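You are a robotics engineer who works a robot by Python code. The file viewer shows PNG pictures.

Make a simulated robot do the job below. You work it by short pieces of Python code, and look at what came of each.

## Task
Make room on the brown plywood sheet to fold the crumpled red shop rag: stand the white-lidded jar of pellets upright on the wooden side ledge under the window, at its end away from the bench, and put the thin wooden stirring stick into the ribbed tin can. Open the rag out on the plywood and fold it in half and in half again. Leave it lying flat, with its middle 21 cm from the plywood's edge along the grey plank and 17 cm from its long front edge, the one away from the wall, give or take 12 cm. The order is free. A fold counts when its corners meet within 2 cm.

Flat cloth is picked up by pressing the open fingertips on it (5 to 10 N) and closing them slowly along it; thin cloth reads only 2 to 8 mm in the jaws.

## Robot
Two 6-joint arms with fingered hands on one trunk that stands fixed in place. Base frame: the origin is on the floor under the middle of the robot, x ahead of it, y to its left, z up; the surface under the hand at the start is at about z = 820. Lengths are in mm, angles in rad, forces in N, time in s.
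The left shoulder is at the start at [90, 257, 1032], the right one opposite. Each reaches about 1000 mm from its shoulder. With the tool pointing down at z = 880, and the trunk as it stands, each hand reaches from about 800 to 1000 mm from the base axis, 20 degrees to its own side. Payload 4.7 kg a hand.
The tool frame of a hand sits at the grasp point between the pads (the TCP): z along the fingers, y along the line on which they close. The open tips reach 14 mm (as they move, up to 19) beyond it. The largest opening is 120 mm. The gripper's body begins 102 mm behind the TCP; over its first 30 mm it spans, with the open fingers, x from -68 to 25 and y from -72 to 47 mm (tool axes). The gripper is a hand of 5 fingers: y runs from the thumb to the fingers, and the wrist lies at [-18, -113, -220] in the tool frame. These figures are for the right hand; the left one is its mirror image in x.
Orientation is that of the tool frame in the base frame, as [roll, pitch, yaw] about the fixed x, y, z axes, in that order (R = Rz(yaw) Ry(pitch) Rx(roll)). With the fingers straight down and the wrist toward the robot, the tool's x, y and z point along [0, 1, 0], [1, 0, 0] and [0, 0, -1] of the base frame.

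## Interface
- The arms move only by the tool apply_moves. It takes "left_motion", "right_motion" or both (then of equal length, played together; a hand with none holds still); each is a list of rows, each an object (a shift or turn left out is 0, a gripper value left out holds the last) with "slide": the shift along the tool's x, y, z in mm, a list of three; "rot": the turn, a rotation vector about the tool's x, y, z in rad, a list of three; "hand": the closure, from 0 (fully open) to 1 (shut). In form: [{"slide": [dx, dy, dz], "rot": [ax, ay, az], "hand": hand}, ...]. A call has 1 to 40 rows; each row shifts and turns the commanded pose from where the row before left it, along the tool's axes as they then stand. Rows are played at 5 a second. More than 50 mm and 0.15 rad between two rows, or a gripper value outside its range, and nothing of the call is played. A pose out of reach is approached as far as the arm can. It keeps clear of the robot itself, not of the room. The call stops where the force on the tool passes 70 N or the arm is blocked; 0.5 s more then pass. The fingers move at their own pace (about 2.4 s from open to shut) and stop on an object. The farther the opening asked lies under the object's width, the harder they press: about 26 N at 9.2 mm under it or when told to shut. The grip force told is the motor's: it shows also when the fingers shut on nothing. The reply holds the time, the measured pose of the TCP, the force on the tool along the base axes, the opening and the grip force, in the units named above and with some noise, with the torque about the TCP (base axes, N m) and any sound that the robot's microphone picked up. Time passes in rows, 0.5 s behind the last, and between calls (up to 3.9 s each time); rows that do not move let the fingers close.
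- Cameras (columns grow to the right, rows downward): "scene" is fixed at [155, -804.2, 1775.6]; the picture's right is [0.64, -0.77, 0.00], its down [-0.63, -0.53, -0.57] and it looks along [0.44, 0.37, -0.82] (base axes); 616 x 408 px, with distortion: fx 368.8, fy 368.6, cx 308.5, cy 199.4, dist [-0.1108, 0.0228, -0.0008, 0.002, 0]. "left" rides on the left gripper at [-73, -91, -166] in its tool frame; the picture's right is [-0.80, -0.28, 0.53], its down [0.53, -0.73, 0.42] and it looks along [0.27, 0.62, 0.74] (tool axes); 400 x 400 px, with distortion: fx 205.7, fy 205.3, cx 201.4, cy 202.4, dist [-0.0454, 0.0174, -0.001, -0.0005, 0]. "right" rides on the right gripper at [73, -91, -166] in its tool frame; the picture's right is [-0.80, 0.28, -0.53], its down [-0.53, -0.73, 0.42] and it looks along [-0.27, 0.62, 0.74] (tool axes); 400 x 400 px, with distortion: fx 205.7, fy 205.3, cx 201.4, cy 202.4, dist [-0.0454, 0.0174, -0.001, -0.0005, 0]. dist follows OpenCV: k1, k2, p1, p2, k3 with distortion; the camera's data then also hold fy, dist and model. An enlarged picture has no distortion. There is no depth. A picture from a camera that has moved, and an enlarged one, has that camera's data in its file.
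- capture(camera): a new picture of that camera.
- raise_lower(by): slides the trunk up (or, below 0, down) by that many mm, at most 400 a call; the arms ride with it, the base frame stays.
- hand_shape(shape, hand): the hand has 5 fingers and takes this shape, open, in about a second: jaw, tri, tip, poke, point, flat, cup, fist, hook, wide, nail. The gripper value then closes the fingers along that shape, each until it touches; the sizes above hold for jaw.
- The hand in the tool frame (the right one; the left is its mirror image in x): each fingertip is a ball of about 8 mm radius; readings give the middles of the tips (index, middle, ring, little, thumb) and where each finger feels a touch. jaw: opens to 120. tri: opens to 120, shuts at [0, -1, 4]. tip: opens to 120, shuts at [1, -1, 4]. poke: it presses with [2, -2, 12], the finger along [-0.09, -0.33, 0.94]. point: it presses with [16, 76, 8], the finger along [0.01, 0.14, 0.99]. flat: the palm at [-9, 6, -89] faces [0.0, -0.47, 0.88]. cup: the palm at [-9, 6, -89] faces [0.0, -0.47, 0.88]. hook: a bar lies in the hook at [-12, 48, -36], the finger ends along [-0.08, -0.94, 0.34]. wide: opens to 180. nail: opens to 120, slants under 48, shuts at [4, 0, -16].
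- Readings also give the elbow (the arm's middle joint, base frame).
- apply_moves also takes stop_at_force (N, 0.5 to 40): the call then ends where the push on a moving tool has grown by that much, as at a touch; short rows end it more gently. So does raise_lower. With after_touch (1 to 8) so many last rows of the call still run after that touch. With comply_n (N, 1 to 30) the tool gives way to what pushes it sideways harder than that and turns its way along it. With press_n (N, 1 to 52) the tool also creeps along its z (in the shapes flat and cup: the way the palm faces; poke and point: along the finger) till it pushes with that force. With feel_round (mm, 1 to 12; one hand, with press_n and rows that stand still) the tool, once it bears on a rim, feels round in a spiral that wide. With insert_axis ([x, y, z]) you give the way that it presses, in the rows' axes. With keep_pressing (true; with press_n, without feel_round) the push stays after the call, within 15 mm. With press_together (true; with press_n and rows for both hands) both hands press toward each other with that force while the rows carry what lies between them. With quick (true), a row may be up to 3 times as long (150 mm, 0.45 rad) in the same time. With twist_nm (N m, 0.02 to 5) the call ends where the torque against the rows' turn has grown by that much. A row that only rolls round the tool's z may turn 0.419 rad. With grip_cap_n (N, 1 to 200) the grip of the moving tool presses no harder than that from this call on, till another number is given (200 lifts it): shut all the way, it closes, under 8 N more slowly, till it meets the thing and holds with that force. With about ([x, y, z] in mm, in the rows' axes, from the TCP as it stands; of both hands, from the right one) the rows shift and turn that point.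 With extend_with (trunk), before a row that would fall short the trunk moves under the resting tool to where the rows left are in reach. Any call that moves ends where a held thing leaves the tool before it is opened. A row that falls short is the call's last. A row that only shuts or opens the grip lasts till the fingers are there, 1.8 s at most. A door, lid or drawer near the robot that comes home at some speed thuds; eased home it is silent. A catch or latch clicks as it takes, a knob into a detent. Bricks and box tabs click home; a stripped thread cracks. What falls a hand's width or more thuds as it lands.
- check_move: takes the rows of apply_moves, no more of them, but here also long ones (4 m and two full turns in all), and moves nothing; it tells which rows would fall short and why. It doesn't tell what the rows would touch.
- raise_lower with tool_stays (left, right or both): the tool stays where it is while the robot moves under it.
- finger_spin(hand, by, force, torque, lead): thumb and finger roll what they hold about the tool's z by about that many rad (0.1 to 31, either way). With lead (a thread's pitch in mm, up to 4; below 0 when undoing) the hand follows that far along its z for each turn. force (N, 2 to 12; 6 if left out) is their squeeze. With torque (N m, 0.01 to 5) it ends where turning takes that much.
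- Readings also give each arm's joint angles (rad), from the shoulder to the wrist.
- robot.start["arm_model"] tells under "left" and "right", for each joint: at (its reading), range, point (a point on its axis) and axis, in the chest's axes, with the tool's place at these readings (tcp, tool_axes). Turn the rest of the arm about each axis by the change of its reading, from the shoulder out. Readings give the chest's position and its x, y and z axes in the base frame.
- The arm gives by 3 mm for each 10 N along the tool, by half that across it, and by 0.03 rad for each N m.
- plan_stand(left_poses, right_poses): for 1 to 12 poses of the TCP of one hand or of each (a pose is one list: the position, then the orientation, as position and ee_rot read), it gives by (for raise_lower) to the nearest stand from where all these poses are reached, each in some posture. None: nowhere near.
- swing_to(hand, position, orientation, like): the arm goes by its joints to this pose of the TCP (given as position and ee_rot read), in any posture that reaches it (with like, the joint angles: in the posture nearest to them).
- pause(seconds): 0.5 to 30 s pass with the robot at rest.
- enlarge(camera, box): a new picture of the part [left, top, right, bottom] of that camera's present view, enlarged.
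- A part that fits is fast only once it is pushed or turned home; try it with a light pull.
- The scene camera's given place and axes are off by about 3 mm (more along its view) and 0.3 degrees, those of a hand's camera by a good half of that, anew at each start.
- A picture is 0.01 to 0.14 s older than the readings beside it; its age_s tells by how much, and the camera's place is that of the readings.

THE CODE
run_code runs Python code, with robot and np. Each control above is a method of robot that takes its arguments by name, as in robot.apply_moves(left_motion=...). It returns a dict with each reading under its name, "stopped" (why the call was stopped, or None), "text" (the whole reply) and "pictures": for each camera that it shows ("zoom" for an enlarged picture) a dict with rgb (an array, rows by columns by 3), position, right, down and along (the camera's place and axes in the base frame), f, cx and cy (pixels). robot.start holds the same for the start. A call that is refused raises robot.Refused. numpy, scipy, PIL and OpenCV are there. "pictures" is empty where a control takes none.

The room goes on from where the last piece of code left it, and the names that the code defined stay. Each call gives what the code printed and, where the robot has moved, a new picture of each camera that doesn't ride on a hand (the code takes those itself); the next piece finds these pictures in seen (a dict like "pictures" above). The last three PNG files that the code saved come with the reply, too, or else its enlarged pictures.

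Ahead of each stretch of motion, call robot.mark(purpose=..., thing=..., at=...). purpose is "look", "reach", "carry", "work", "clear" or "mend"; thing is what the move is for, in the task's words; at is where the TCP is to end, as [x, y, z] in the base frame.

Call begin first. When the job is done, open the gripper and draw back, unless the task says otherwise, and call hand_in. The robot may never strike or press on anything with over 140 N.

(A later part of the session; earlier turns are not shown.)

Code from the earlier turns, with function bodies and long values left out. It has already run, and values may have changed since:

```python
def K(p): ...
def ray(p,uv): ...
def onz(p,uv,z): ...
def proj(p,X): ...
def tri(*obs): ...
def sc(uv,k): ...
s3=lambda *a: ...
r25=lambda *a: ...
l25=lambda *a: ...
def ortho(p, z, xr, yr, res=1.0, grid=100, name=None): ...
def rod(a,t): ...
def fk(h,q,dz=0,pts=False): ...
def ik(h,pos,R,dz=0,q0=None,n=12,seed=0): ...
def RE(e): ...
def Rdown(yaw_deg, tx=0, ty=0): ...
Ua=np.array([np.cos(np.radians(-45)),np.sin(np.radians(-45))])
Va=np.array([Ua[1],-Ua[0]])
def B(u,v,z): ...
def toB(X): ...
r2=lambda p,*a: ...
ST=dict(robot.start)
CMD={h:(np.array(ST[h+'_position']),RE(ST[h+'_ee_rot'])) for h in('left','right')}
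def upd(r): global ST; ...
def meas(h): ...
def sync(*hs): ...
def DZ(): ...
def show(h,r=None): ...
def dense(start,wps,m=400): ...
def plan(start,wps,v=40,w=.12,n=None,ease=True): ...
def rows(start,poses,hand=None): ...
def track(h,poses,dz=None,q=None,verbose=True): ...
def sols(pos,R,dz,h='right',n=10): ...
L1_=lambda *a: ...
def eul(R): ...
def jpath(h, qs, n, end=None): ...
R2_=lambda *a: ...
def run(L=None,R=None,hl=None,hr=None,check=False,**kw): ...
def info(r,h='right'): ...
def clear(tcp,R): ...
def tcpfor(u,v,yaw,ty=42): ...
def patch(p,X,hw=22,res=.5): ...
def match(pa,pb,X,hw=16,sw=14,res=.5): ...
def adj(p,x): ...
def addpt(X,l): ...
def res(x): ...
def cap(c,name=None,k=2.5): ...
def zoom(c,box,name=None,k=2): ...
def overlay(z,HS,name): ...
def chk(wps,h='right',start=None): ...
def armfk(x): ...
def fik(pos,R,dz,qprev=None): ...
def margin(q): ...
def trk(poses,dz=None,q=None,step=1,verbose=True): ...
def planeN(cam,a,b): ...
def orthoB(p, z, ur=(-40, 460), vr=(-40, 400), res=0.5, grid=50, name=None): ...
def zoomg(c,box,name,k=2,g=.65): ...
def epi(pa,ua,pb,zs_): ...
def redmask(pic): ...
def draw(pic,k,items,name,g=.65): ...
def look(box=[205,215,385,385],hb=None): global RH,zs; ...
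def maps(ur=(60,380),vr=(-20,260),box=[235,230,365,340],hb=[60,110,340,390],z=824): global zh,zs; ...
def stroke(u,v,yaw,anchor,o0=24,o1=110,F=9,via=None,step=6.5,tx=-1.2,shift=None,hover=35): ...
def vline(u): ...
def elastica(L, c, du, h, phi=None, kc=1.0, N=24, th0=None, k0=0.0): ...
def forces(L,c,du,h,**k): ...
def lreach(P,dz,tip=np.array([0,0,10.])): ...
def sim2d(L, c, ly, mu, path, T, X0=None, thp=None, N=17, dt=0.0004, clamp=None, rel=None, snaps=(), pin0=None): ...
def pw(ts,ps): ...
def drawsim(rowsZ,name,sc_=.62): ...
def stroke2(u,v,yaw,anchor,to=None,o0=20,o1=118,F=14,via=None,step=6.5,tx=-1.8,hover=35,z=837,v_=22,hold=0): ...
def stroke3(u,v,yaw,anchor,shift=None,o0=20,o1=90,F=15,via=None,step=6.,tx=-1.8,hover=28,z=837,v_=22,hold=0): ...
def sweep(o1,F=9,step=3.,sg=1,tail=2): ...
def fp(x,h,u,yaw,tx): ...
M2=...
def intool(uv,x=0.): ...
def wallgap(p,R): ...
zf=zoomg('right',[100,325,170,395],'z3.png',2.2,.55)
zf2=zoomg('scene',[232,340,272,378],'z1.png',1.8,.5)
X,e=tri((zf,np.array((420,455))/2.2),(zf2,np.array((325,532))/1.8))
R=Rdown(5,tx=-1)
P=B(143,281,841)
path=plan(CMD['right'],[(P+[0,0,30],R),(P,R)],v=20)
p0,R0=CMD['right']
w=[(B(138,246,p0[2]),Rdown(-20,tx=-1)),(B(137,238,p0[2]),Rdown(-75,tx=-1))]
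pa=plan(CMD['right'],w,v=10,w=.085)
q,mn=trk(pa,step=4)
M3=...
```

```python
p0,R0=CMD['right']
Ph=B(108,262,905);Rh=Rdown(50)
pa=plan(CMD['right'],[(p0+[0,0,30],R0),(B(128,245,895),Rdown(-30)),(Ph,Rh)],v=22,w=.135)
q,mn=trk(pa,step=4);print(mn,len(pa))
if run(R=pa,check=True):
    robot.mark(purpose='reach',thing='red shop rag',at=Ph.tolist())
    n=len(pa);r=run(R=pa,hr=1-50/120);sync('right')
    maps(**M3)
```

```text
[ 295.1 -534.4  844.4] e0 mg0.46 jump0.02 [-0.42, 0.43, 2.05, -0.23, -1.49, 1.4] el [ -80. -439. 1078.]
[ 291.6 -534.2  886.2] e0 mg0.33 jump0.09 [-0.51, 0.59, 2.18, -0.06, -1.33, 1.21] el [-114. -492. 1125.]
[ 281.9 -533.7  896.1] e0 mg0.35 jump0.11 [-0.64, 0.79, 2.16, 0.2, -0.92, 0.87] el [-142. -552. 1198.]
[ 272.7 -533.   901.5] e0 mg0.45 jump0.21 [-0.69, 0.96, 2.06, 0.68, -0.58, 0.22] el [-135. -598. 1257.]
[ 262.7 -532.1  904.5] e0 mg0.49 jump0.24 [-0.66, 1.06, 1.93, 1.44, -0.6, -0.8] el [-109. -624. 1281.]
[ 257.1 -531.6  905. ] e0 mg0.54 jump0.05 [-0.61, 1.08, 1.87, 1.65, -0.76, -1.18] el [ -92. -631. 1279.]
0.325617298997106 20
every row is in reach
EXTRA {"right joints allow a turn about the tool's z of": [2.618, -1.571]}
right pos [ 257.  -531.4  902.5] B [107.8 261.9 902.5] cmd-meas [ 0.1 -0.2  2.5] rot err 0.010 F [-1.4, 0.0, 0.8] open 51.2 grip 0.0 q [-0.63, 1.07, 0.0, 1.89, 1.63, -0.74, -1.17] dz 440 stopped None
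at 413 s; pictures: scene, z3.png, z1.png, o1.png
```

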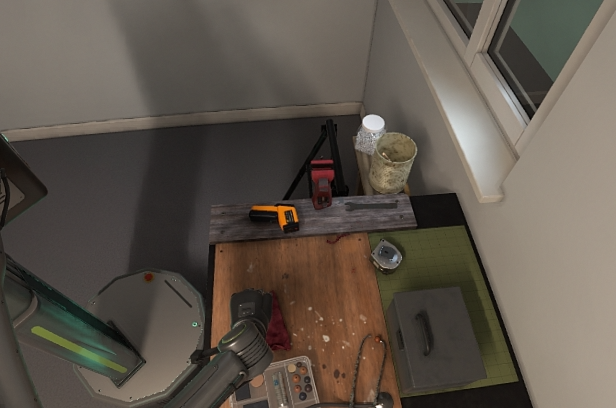

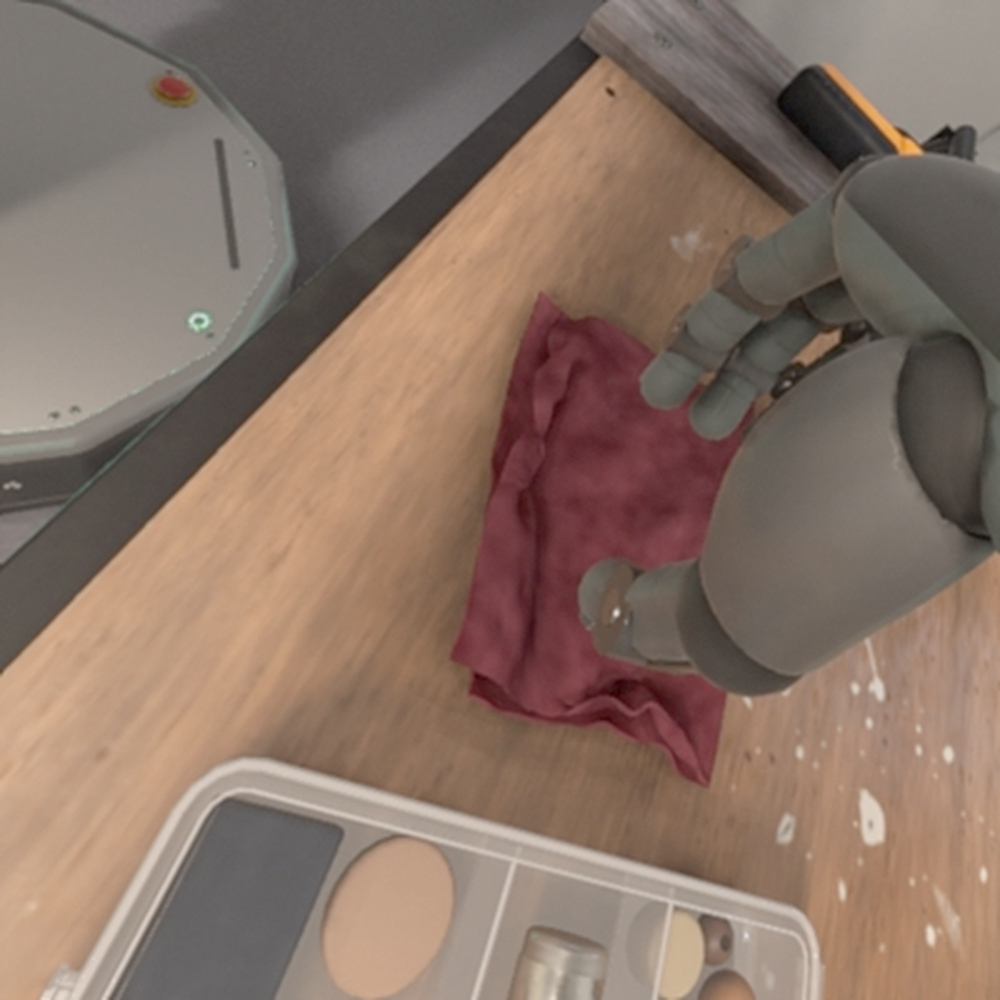

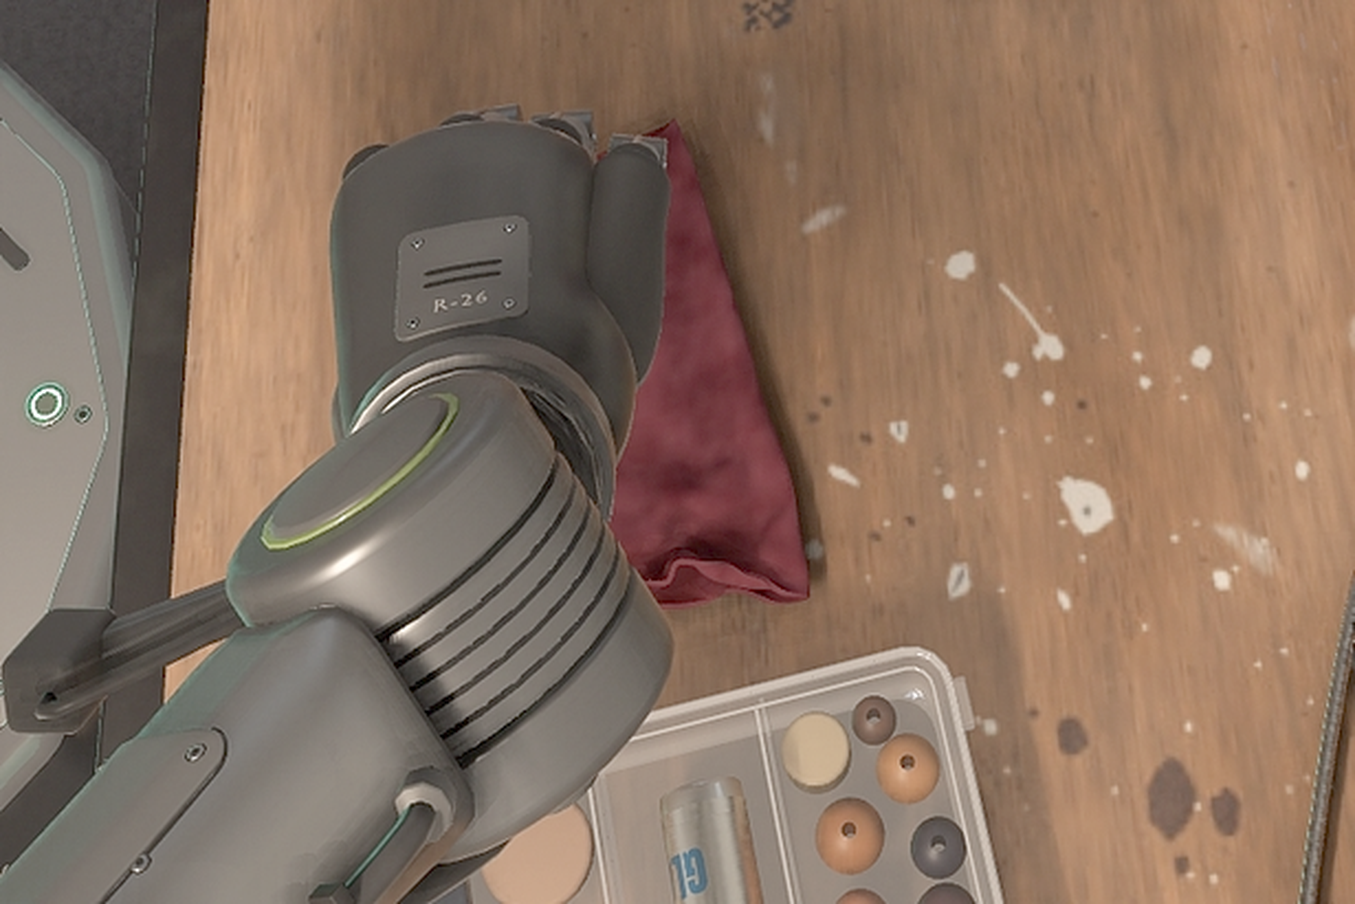

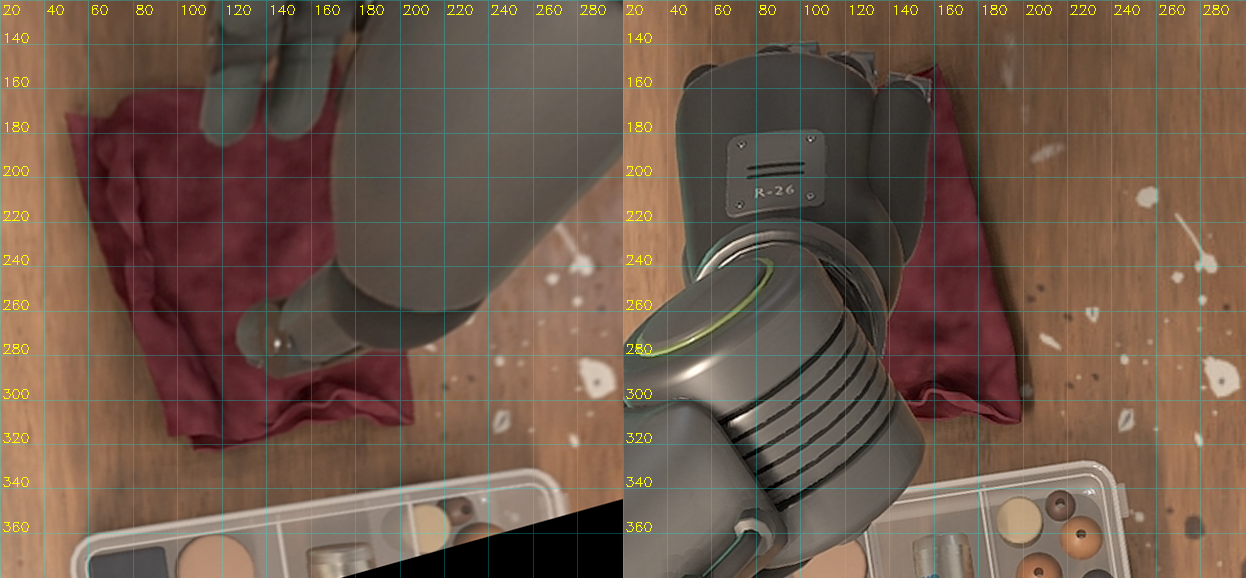

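```python
zf=zoomg('right',[140,175,200,235],'z3.png',2.2,.55)
zf2=zoomg('right',[120,270,180,330],'z1.png',2.2,.55)
for yaw in (105,115,125):
    q,mn=trk(plan(CMD['right'],[(B(110,200,880),Rdown(yaw,tx=-2)),(B(110,200,836),Rdown(yaw,tx=-2)),(B(88,190,836),Rdown(yaw,tx=-2))]),verbose=False);print(yaw,mn,q.round(2))
```

```text
105 0.3698298669867124 [-0.2  0.7  0.   1.6  1.4 -1.6 -1.9]
115 0.24396323560721145 [-0.1  0.7  0.   1.6  1.3 -1.8 -2. ]
125 0.12427836396397063 [-0.1  0.7  0.   1.6  1.2 -1.9 -2.1]
at 413 s; pictures: z3.png, z1.png
```

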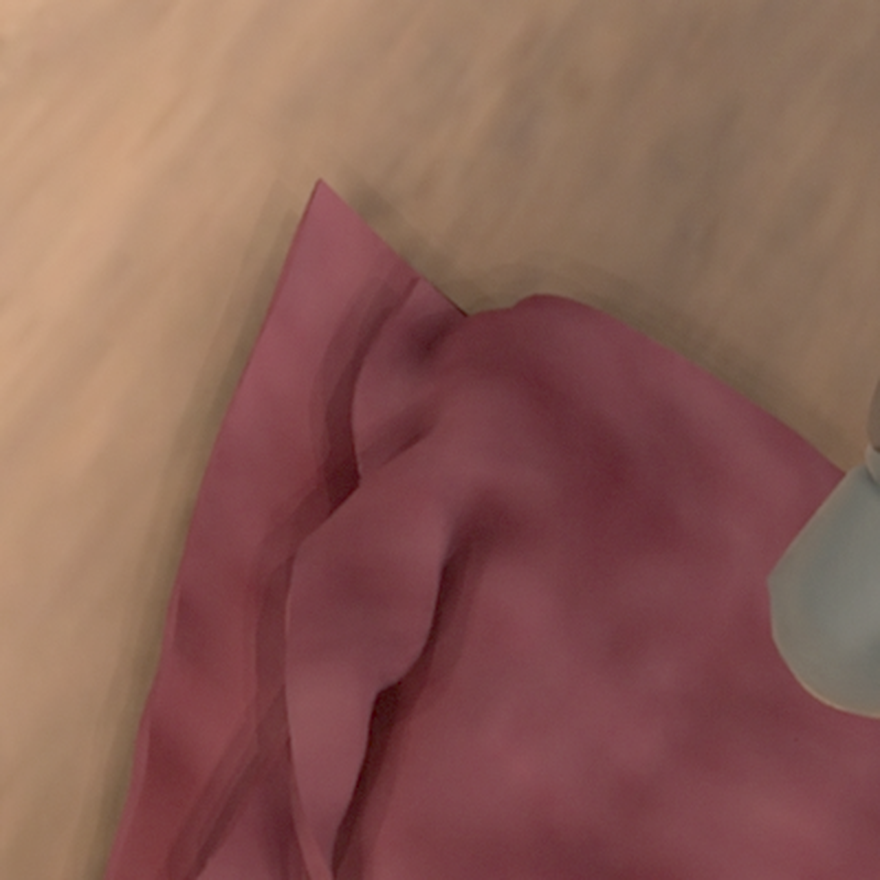

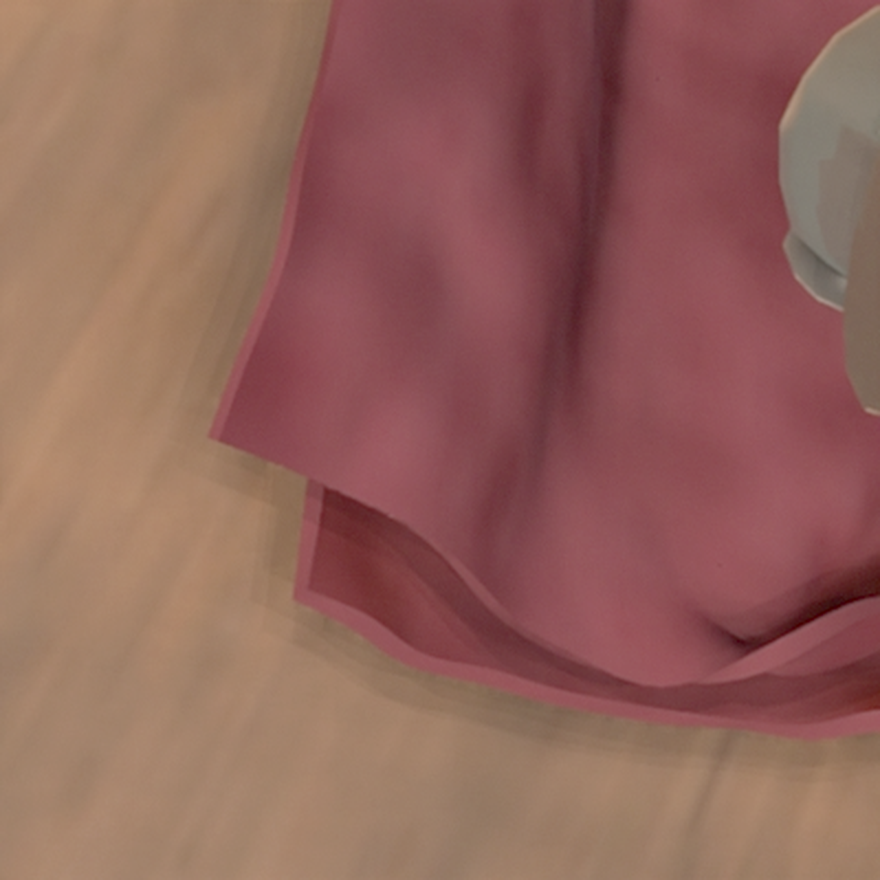

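```python
robot.mark(purpose='work',thing='red shop rag',at=B(132,297,837).tolist())
r=stroke3(146,288,-13,'fingers',o1=55,F=11,step=4.9,hover=40,tx=1.3,z=840)
maps(**M3)
```

```text
every row is in reach
EXTRA {"right joints allow a turn about the tool's z of": [1.92, -2.793]}
right pos [ 264.9 -577.1  840. ] B [145.7 288.6 840. ] cmd-meas [0.7 0.2 0. ] rot err 0.004 F [-0.1, 0.3, 0.3] open 18.7 grip 0.0 q [-0.65, 0.82, 0.0, 1.91, 0.46, -0.6, 0.48] dz 440 stopped None
EXTRA {"right joints allow a turn about the tool's z of": [1.92, -2.793]}
right pos [ 252.3 -571.9  835.3] B [133.1 293.9 835.3] cmd-meas [0. 0. 0.] rot err 0.000 F [3.6, -0.2, 8.1] open 47.0 grip 10.5 q [-0.68, 0.8, 0.0, 1.91, 0.43, -0.56, 0.48] dz 440 stopped None
['right_ft_torque: [-0.08, -0.28, -0.01]', 'right_fingertips: [[6.6, 32.9, 4.0], [-12.7, 33.7, 3.7], [-33.2, 33.5, 0.2], [-51.1, 36.2, -14.9], [1.6, -19.1, 0.3]]']
at 420 s; pictures: scene, z3.png, z1.png, o1.png
```

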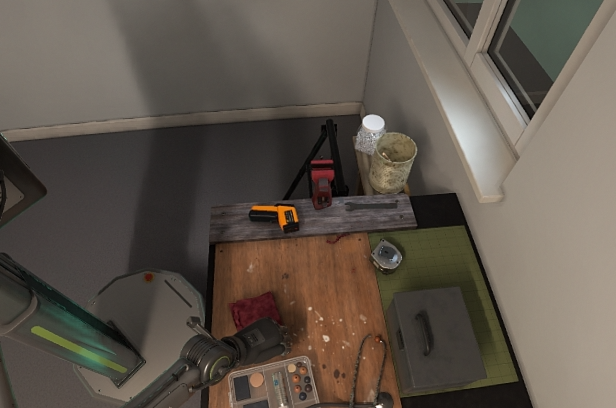

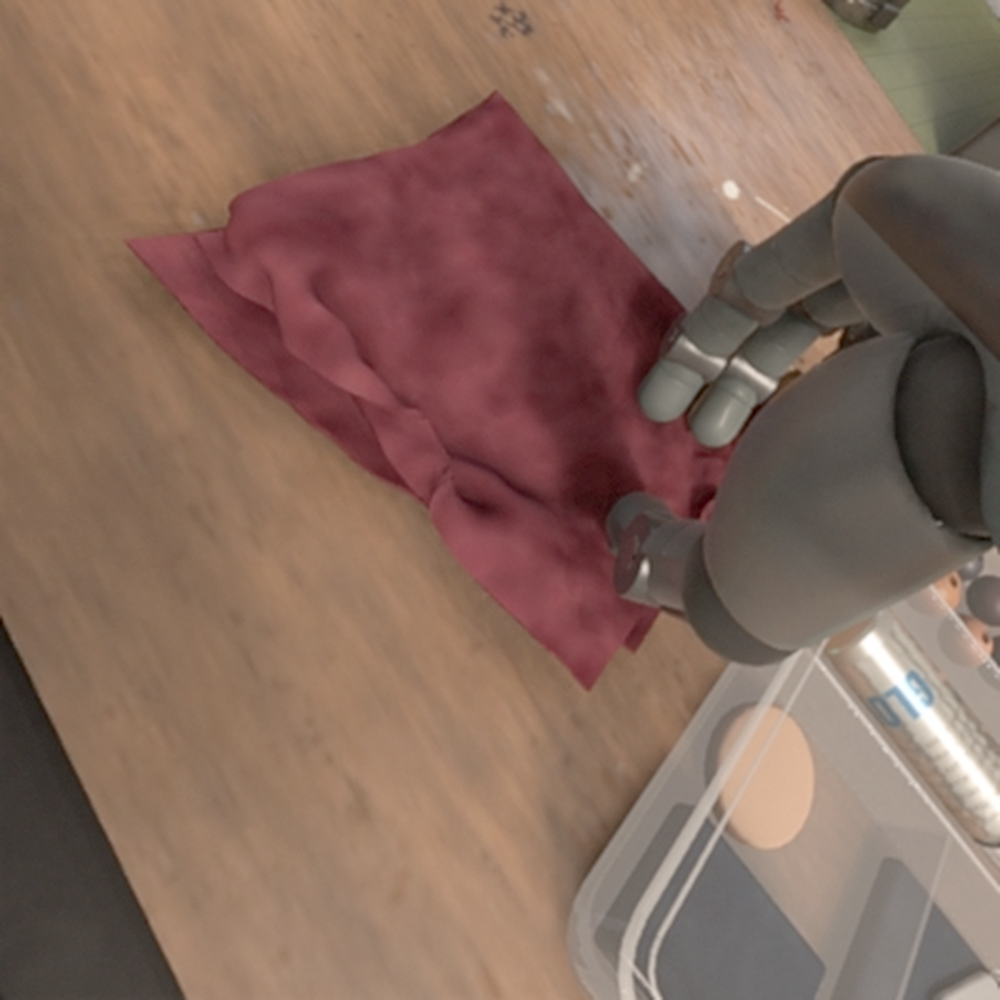

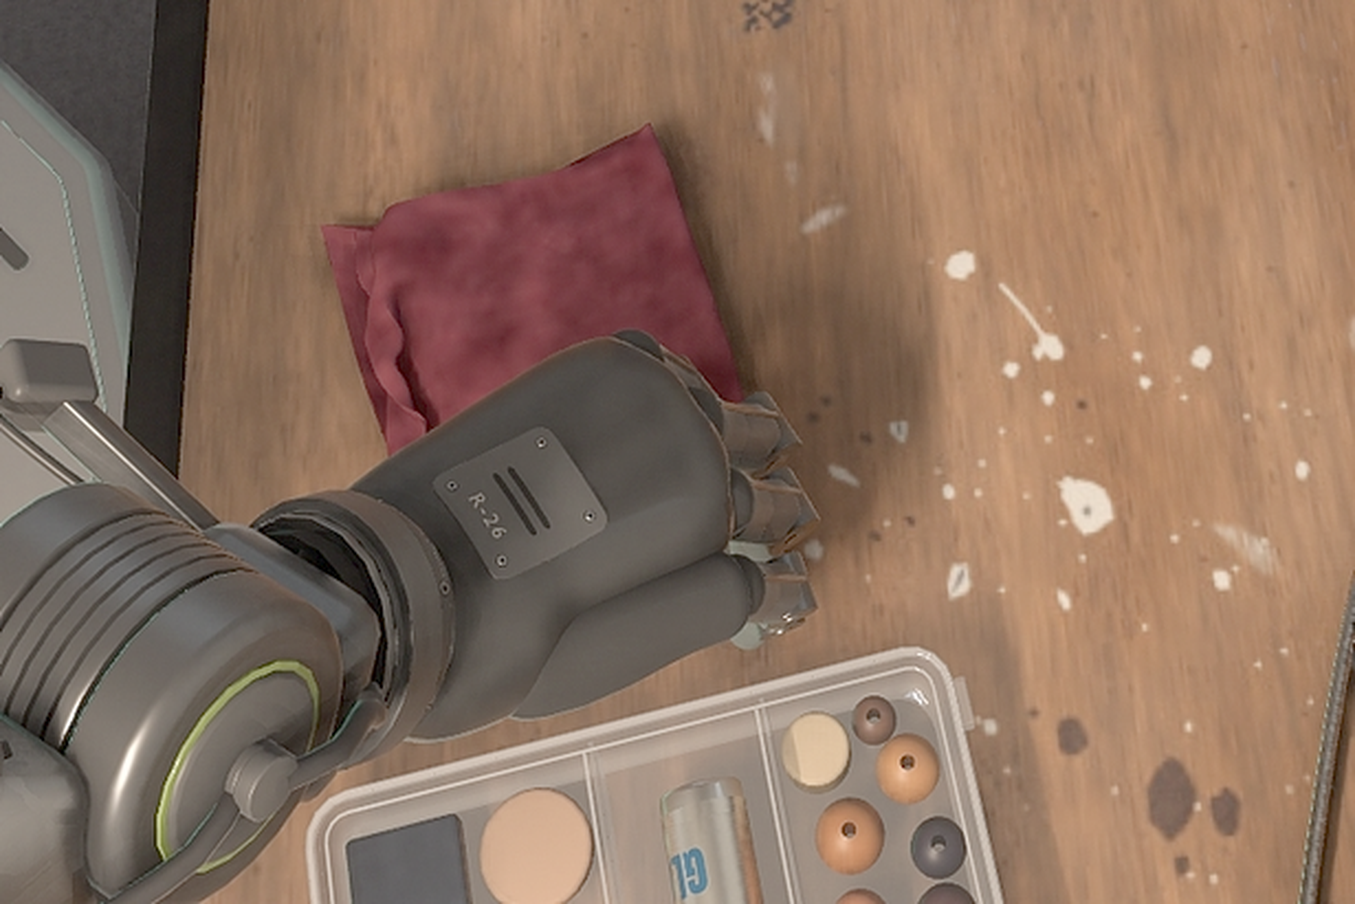

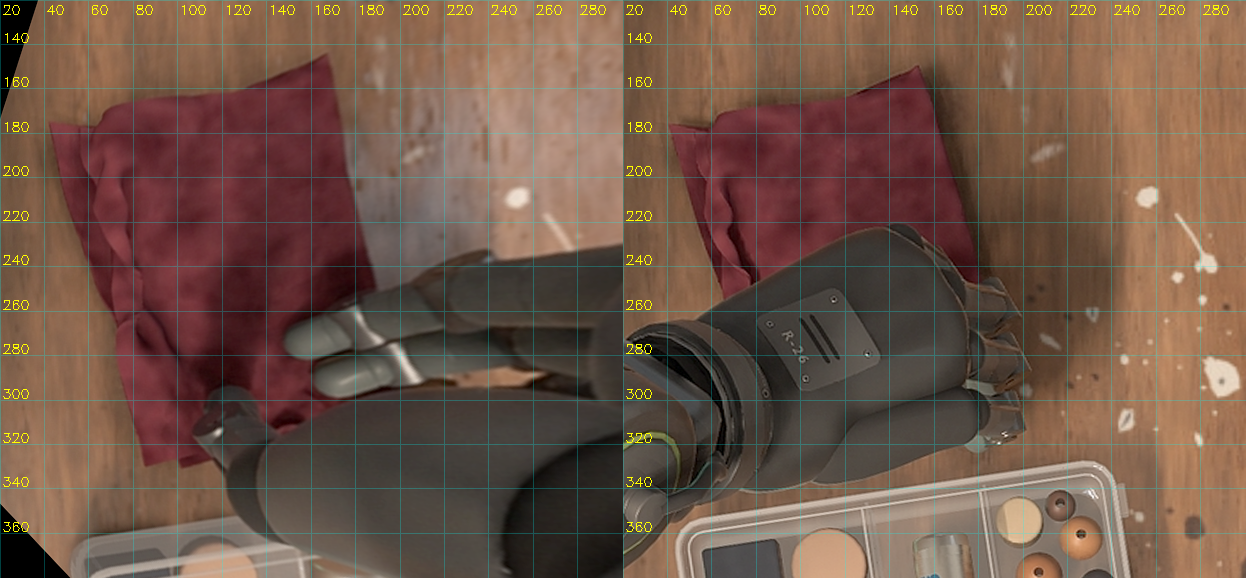

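```python
HC=[1-55/120]
r=sweep(75,F=9,step=5,sg=-1,tail=2)
maps(**M3)
```

```text
EXTRA {'left_mean force': [0.08, 0.25, 0.14], 'right_mean force': [-2.93, 1.18, 10.67], "right joints allow a turn about the tool's z of": [1.92, -2.793]}
right pos [ 238.7 -569.8  836.5] B [122.  302.  836.5] cmd-meas [0. 0. 0.] rot err 0.000 F [-3.9, 1.0, 9.6] open 79.4 grip 0.0 q [-0.71, 0.8, 0.0, 1.92, 0.42, -0.55, 0.49] dz 441 stopped None
['right_ft_torque: [-0.16, -0.44, -0.02]', 'right_fingertips: [[7.5, 50.5, 4.7], [-13.0, 49.2, 4.4], [-33.2, 46.0, 1.3], [-50.6, 48.9, -13.6], [-0.2, -46.9, 3.5]]']
at 422 s; pictures: scene, z3.png, z1.png, o1.png
```

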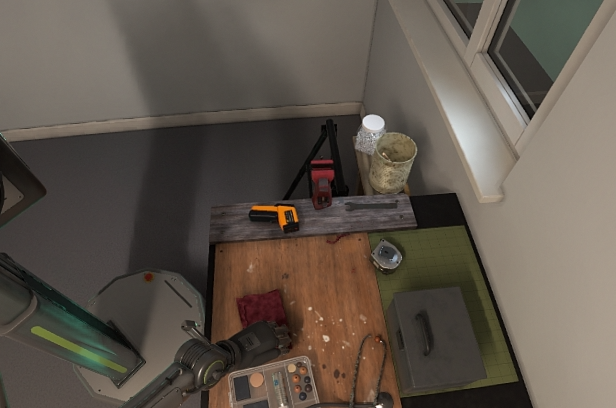

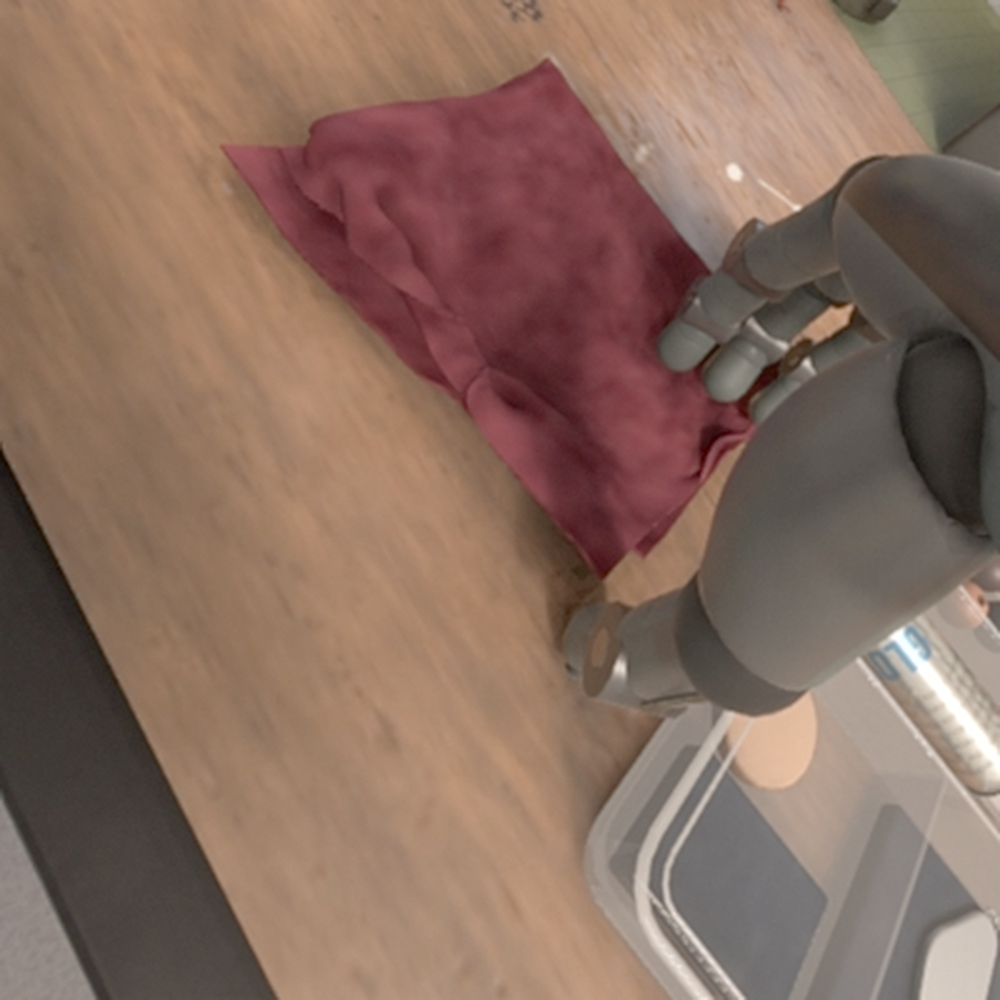

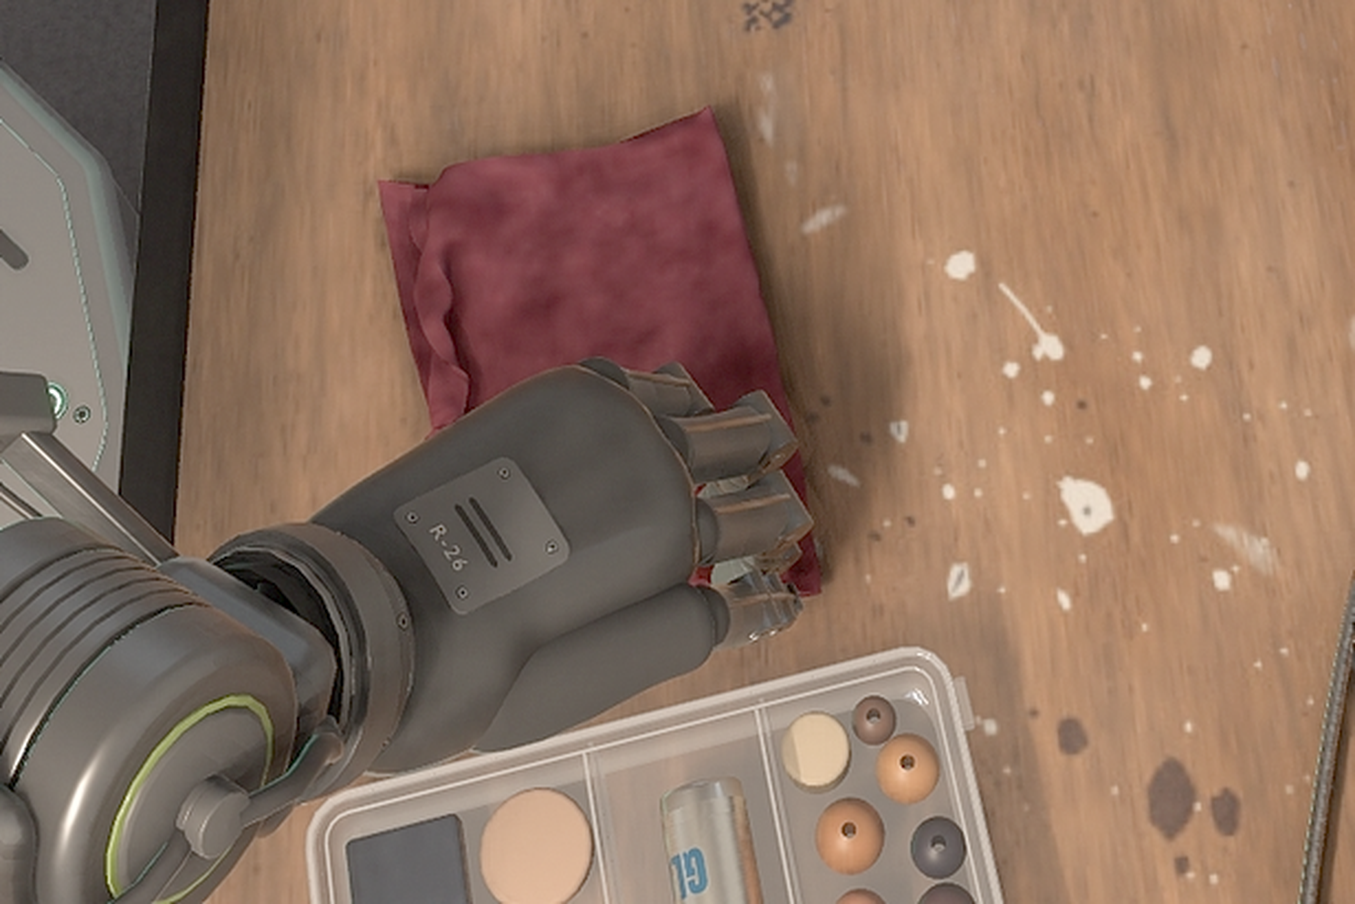

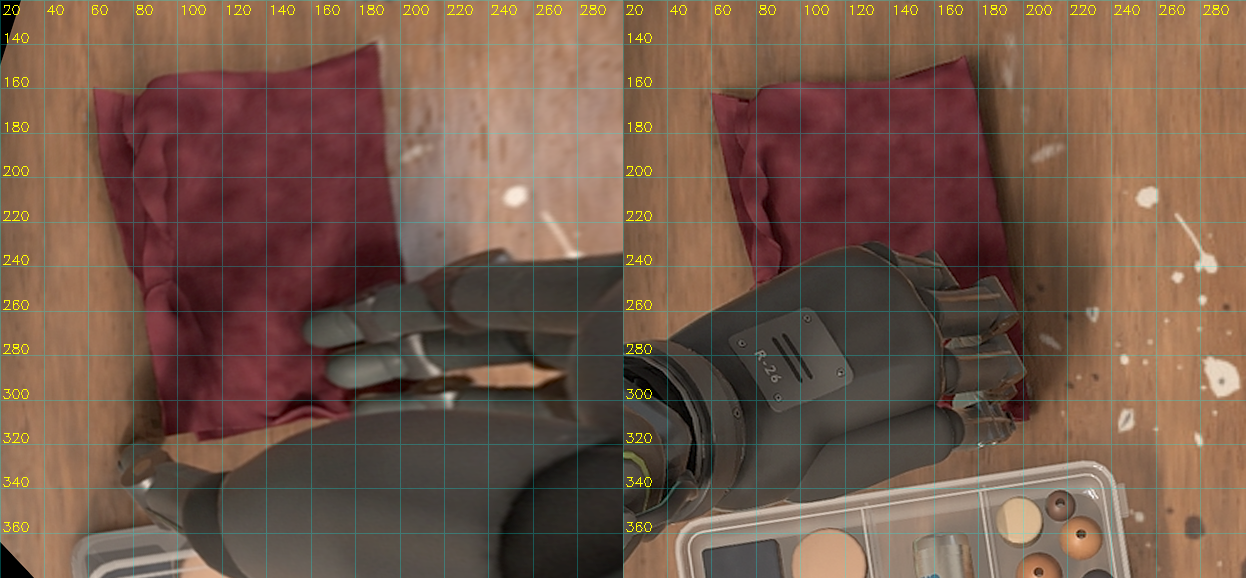

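```python
zf=zoomg('right',[165,220,235,290],'z3.png',2.3,.5)
zf2=zoomg('right',[55,120,145,210],'z1.png',2.3,.55)
```

```text
at 422 s; pictures: z3.png, z1.png
```

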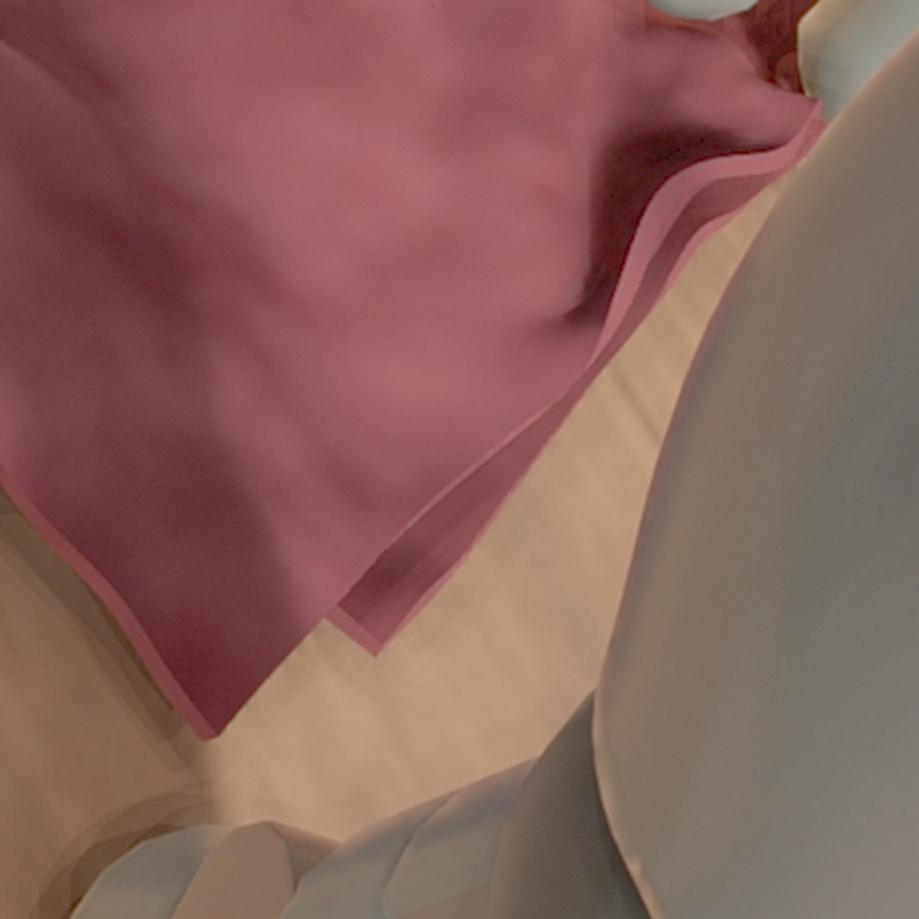

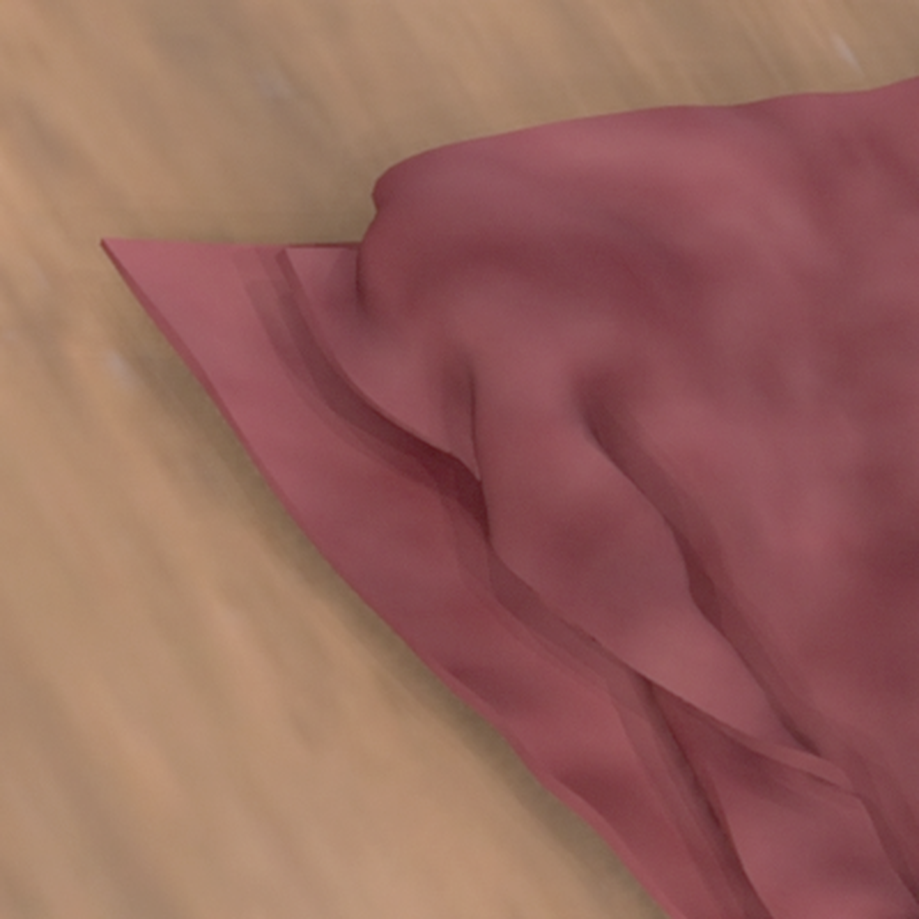

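```python
p0,R0=CMD['right']
pa=plan(CMD['right'],[(p0+[0,0,40],R0)],v=20)+plan((p0+[0,0,40],R0),[(B(120,240,893),Rdown(50)),(B(115,195,880),Rdown(117,tx=-2))],v=22,w=.135)
q,mn=trk(pa,step=4);print(mn,len(pa))
if mn>.1 and run(R=pa,check=True):
    robot.mark(purpose='reach',thing='red shop rag',at=B(115,195,840).tolist())
    n=len(pa);r=run(R=pa,hr=[1-76/120]*4+list(np.linspace(1-70/120,1-20/120,10))+[1-20/120]*(n-14));sync('right')
    robot.mark(purpose='work',thing='red shop rag',at=B(101,191,837).tolist())
    r=stroke3(115,195,117,'thumb',o1=49,F=9,step=4.8,hover=20,tx=-2.2,z=840)
    maps(**M3);zf=zoomg('right',[150,190,230,270],'z3.png',2.5,.55)
```

```text
[ 238.7 -569.8  840.9] e0 mg0.45 jump0.01 [-0.71, 0.81, 1.92, 0.42, -0.55, 0.5] el [-161. -556. 1219.]
[ 238.7 -569.8  876.5] e0 mg0.40 jump0.02 [-0.75, 0.91, 2.02, 0.38, -0.58, 0.64] el [-161. -580. 1254.]
[ 256.5 -551.5  886.1] e0 mg0.44 jump0.26 [-0.71, 0.98, 1.96, 0.93, -0.49, -0.1] el [-136. -603. 1267.]
[ 276.1 -530.4  892.6] e0 mg0.57 jump0.17 [-0.58, 1.02, 1.87, 1.51, -0.71, -0.97] el [ -93. -619. 1256.]
[ 291.6 -512.2  891.9] e0 mg0.75 jump0.11 [-0.4, 0.97, 1.76, 1.62, -1.13, -1.44] el [ -38. -615. 1216.]
[ 304.2 -496.4  885.8] e0 mg0.42 jump0.11 [-0.2, 0.86, 1.67, 1.51, -1.58, -1.79] el [  25. -591. 1166.]
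[ 309.4 -489.2  880. ] e0 mg0.21 jump0.03 [-0.12, 0.79, 1.64, 1.4, -1.8, -1.98] el [  56. -570. 1140.]
0.20634939452730117 24
every row is in reach
EXTRA {"right joints allow a turn about the tool's z of": [3.84, -0.175]}
right pos [ 308.  -490.8  874.8] B [115.1 197.1 874.8] cmd-meas [1.4 1.6 5.2] rot err 0.017 F [0.3, 0.4, -0.1] open 19.0 grip 0.0 q [-0.12, 0.78, 0.0, 1.63, 1.4, -1.81, -1.98] dz 440 stopped None
every row is in reach
EXTRA {"right joints allow a turn about the tool's z of": [4.014, -0.349]}
right pos [ 309.9 -488.5  840.7] B [114.8 194.2 840.7] cmd-meas [-0.5 -0.7 -0.7] rot err 0.007 F [0.1, 0.4, 0.6] open 18.8 grip 0.0 q [-0.1, 0.72, 0.0, 1.55, 1.31, -1.8, -2.05] dz 440 stopped None
EXTRA {"right joints allow a turn about the tool's z of": [4.014, -0.349]}
right pos [ 305.5 -475.7  835. ] B [102.7 188.2 835. ] cmd-meas [0. 0. 0.] rot err 0.000 F [0.2, -0.8, 3.8] open 46.9 grip 14.7 q [-0.12, 0.7, 0.0, 1.58, 1.29, -1.79, -2.04] dz 441 stopped None
['right_ft_torque: [-0.03, -0.04, -0.01]', 'right_fingertips: [[6.8, 30.9, 4.3], [-12.7, 33.3, 4.3], [-33.3, 32.0, 1.0], [-51.8, 33.9, -15.2], [0.4, -24.3, 2.1]]']
at 432 s; pictures: scene, z1.png, o1.png, z3.png
```

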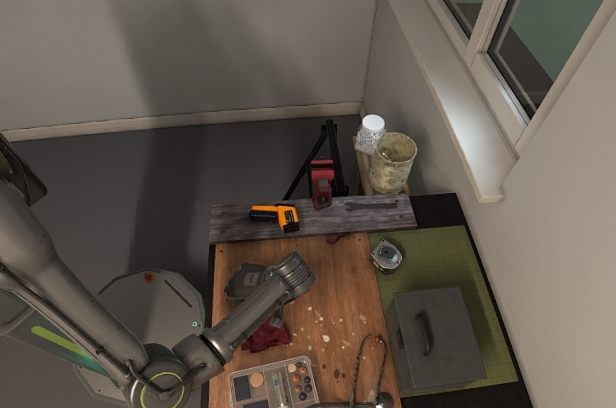

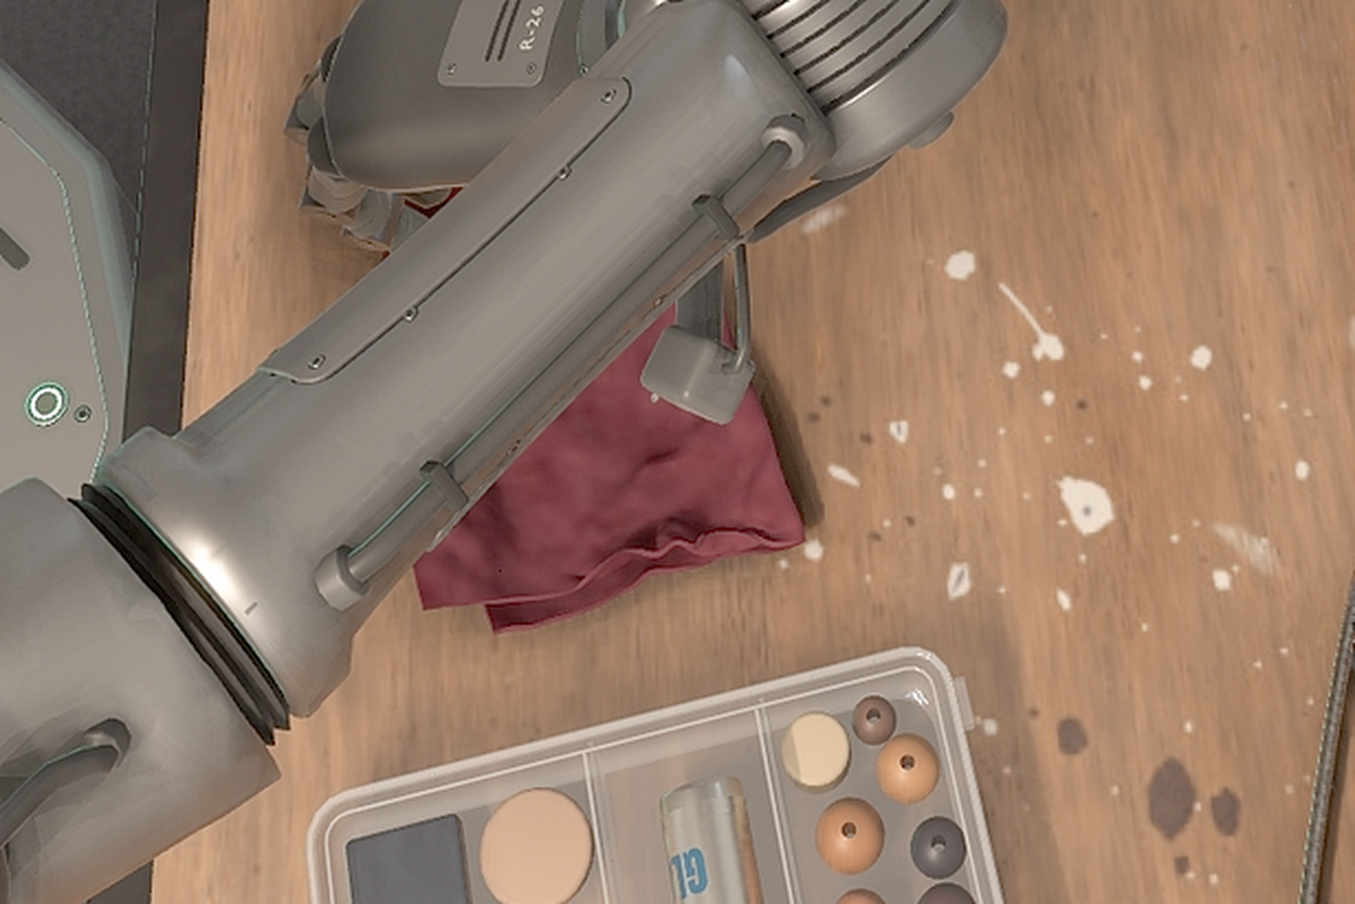

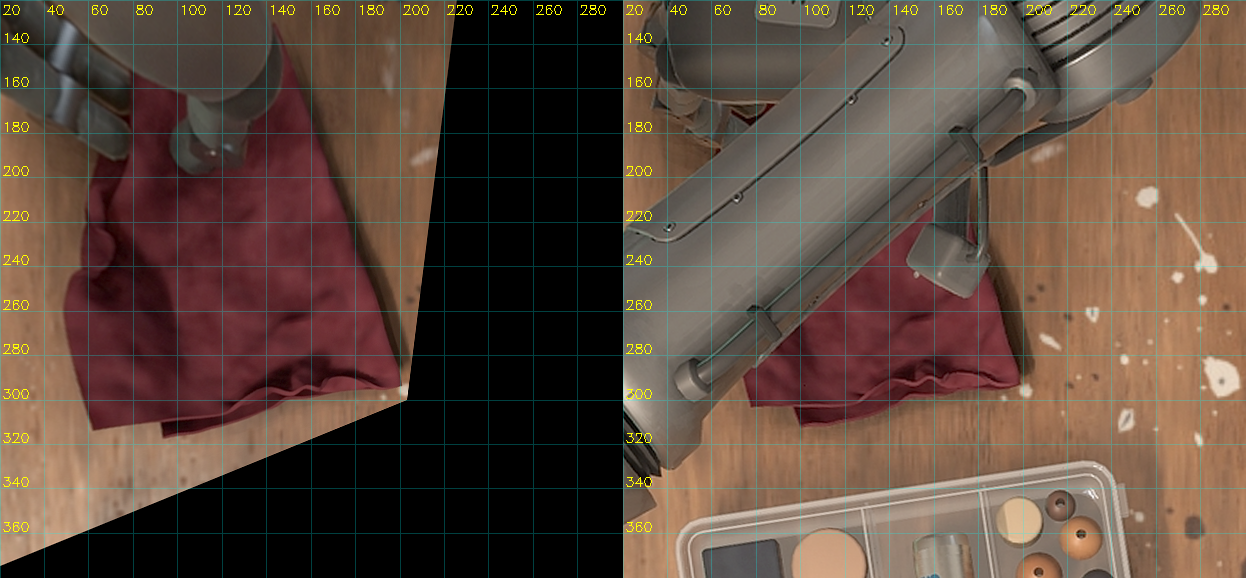

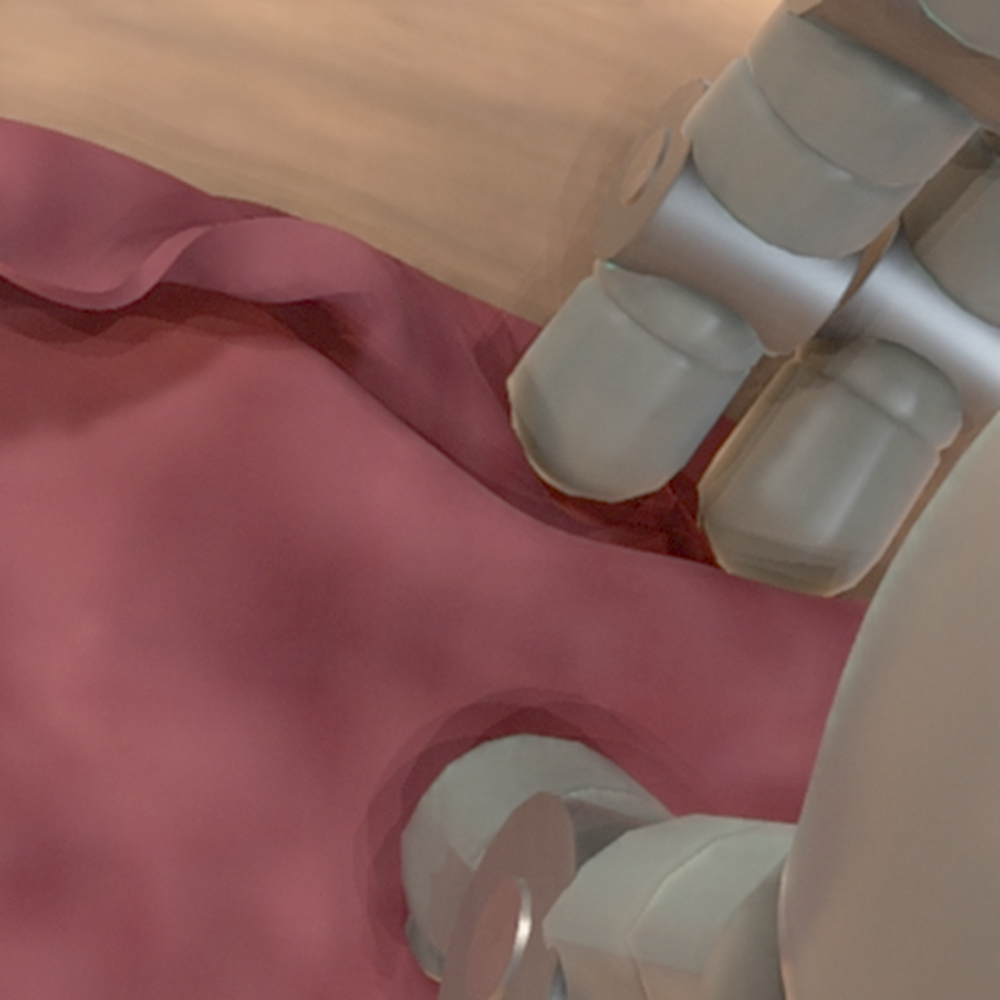

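```python
p0,R0=CMD['right']
Ph=B(135,225,905);Rh=Rdown(58)
pa=plan(CMD['right'],[(p0+[0,0,40],R0)],v=20)+plan((p0+[0,0,40],R0),[(Ph,Rh)],v=22,w=.13)
if run(R=pa,check=True):
    robot.mark(purpose='clear',thing='red shop rag',at=Ph.tolist())
    n=len(pa);r=run(R=pa,hr=1-49/120);sync('right')
    maps(**M3)
```

```text
every row is in reach
EXTRA {"right joints allow a turn about the tool's z of": [2.793, -1.396]}
right pos [ 299.8 -525.4  903.4] B [133.8 227.4 903.4] cmd-meas [2.6 0.8 1.6] rot err 0.016 F [0.1, 0.1, -0.4] open 45.9 grip 0.0 q [-0.47, 1.03, 0.0, 1.81, 1.64, -0.94, -1.25] dz 441 stopped None
at 435 s; pictures: scene, z3.png, z1.png, o1.png
```

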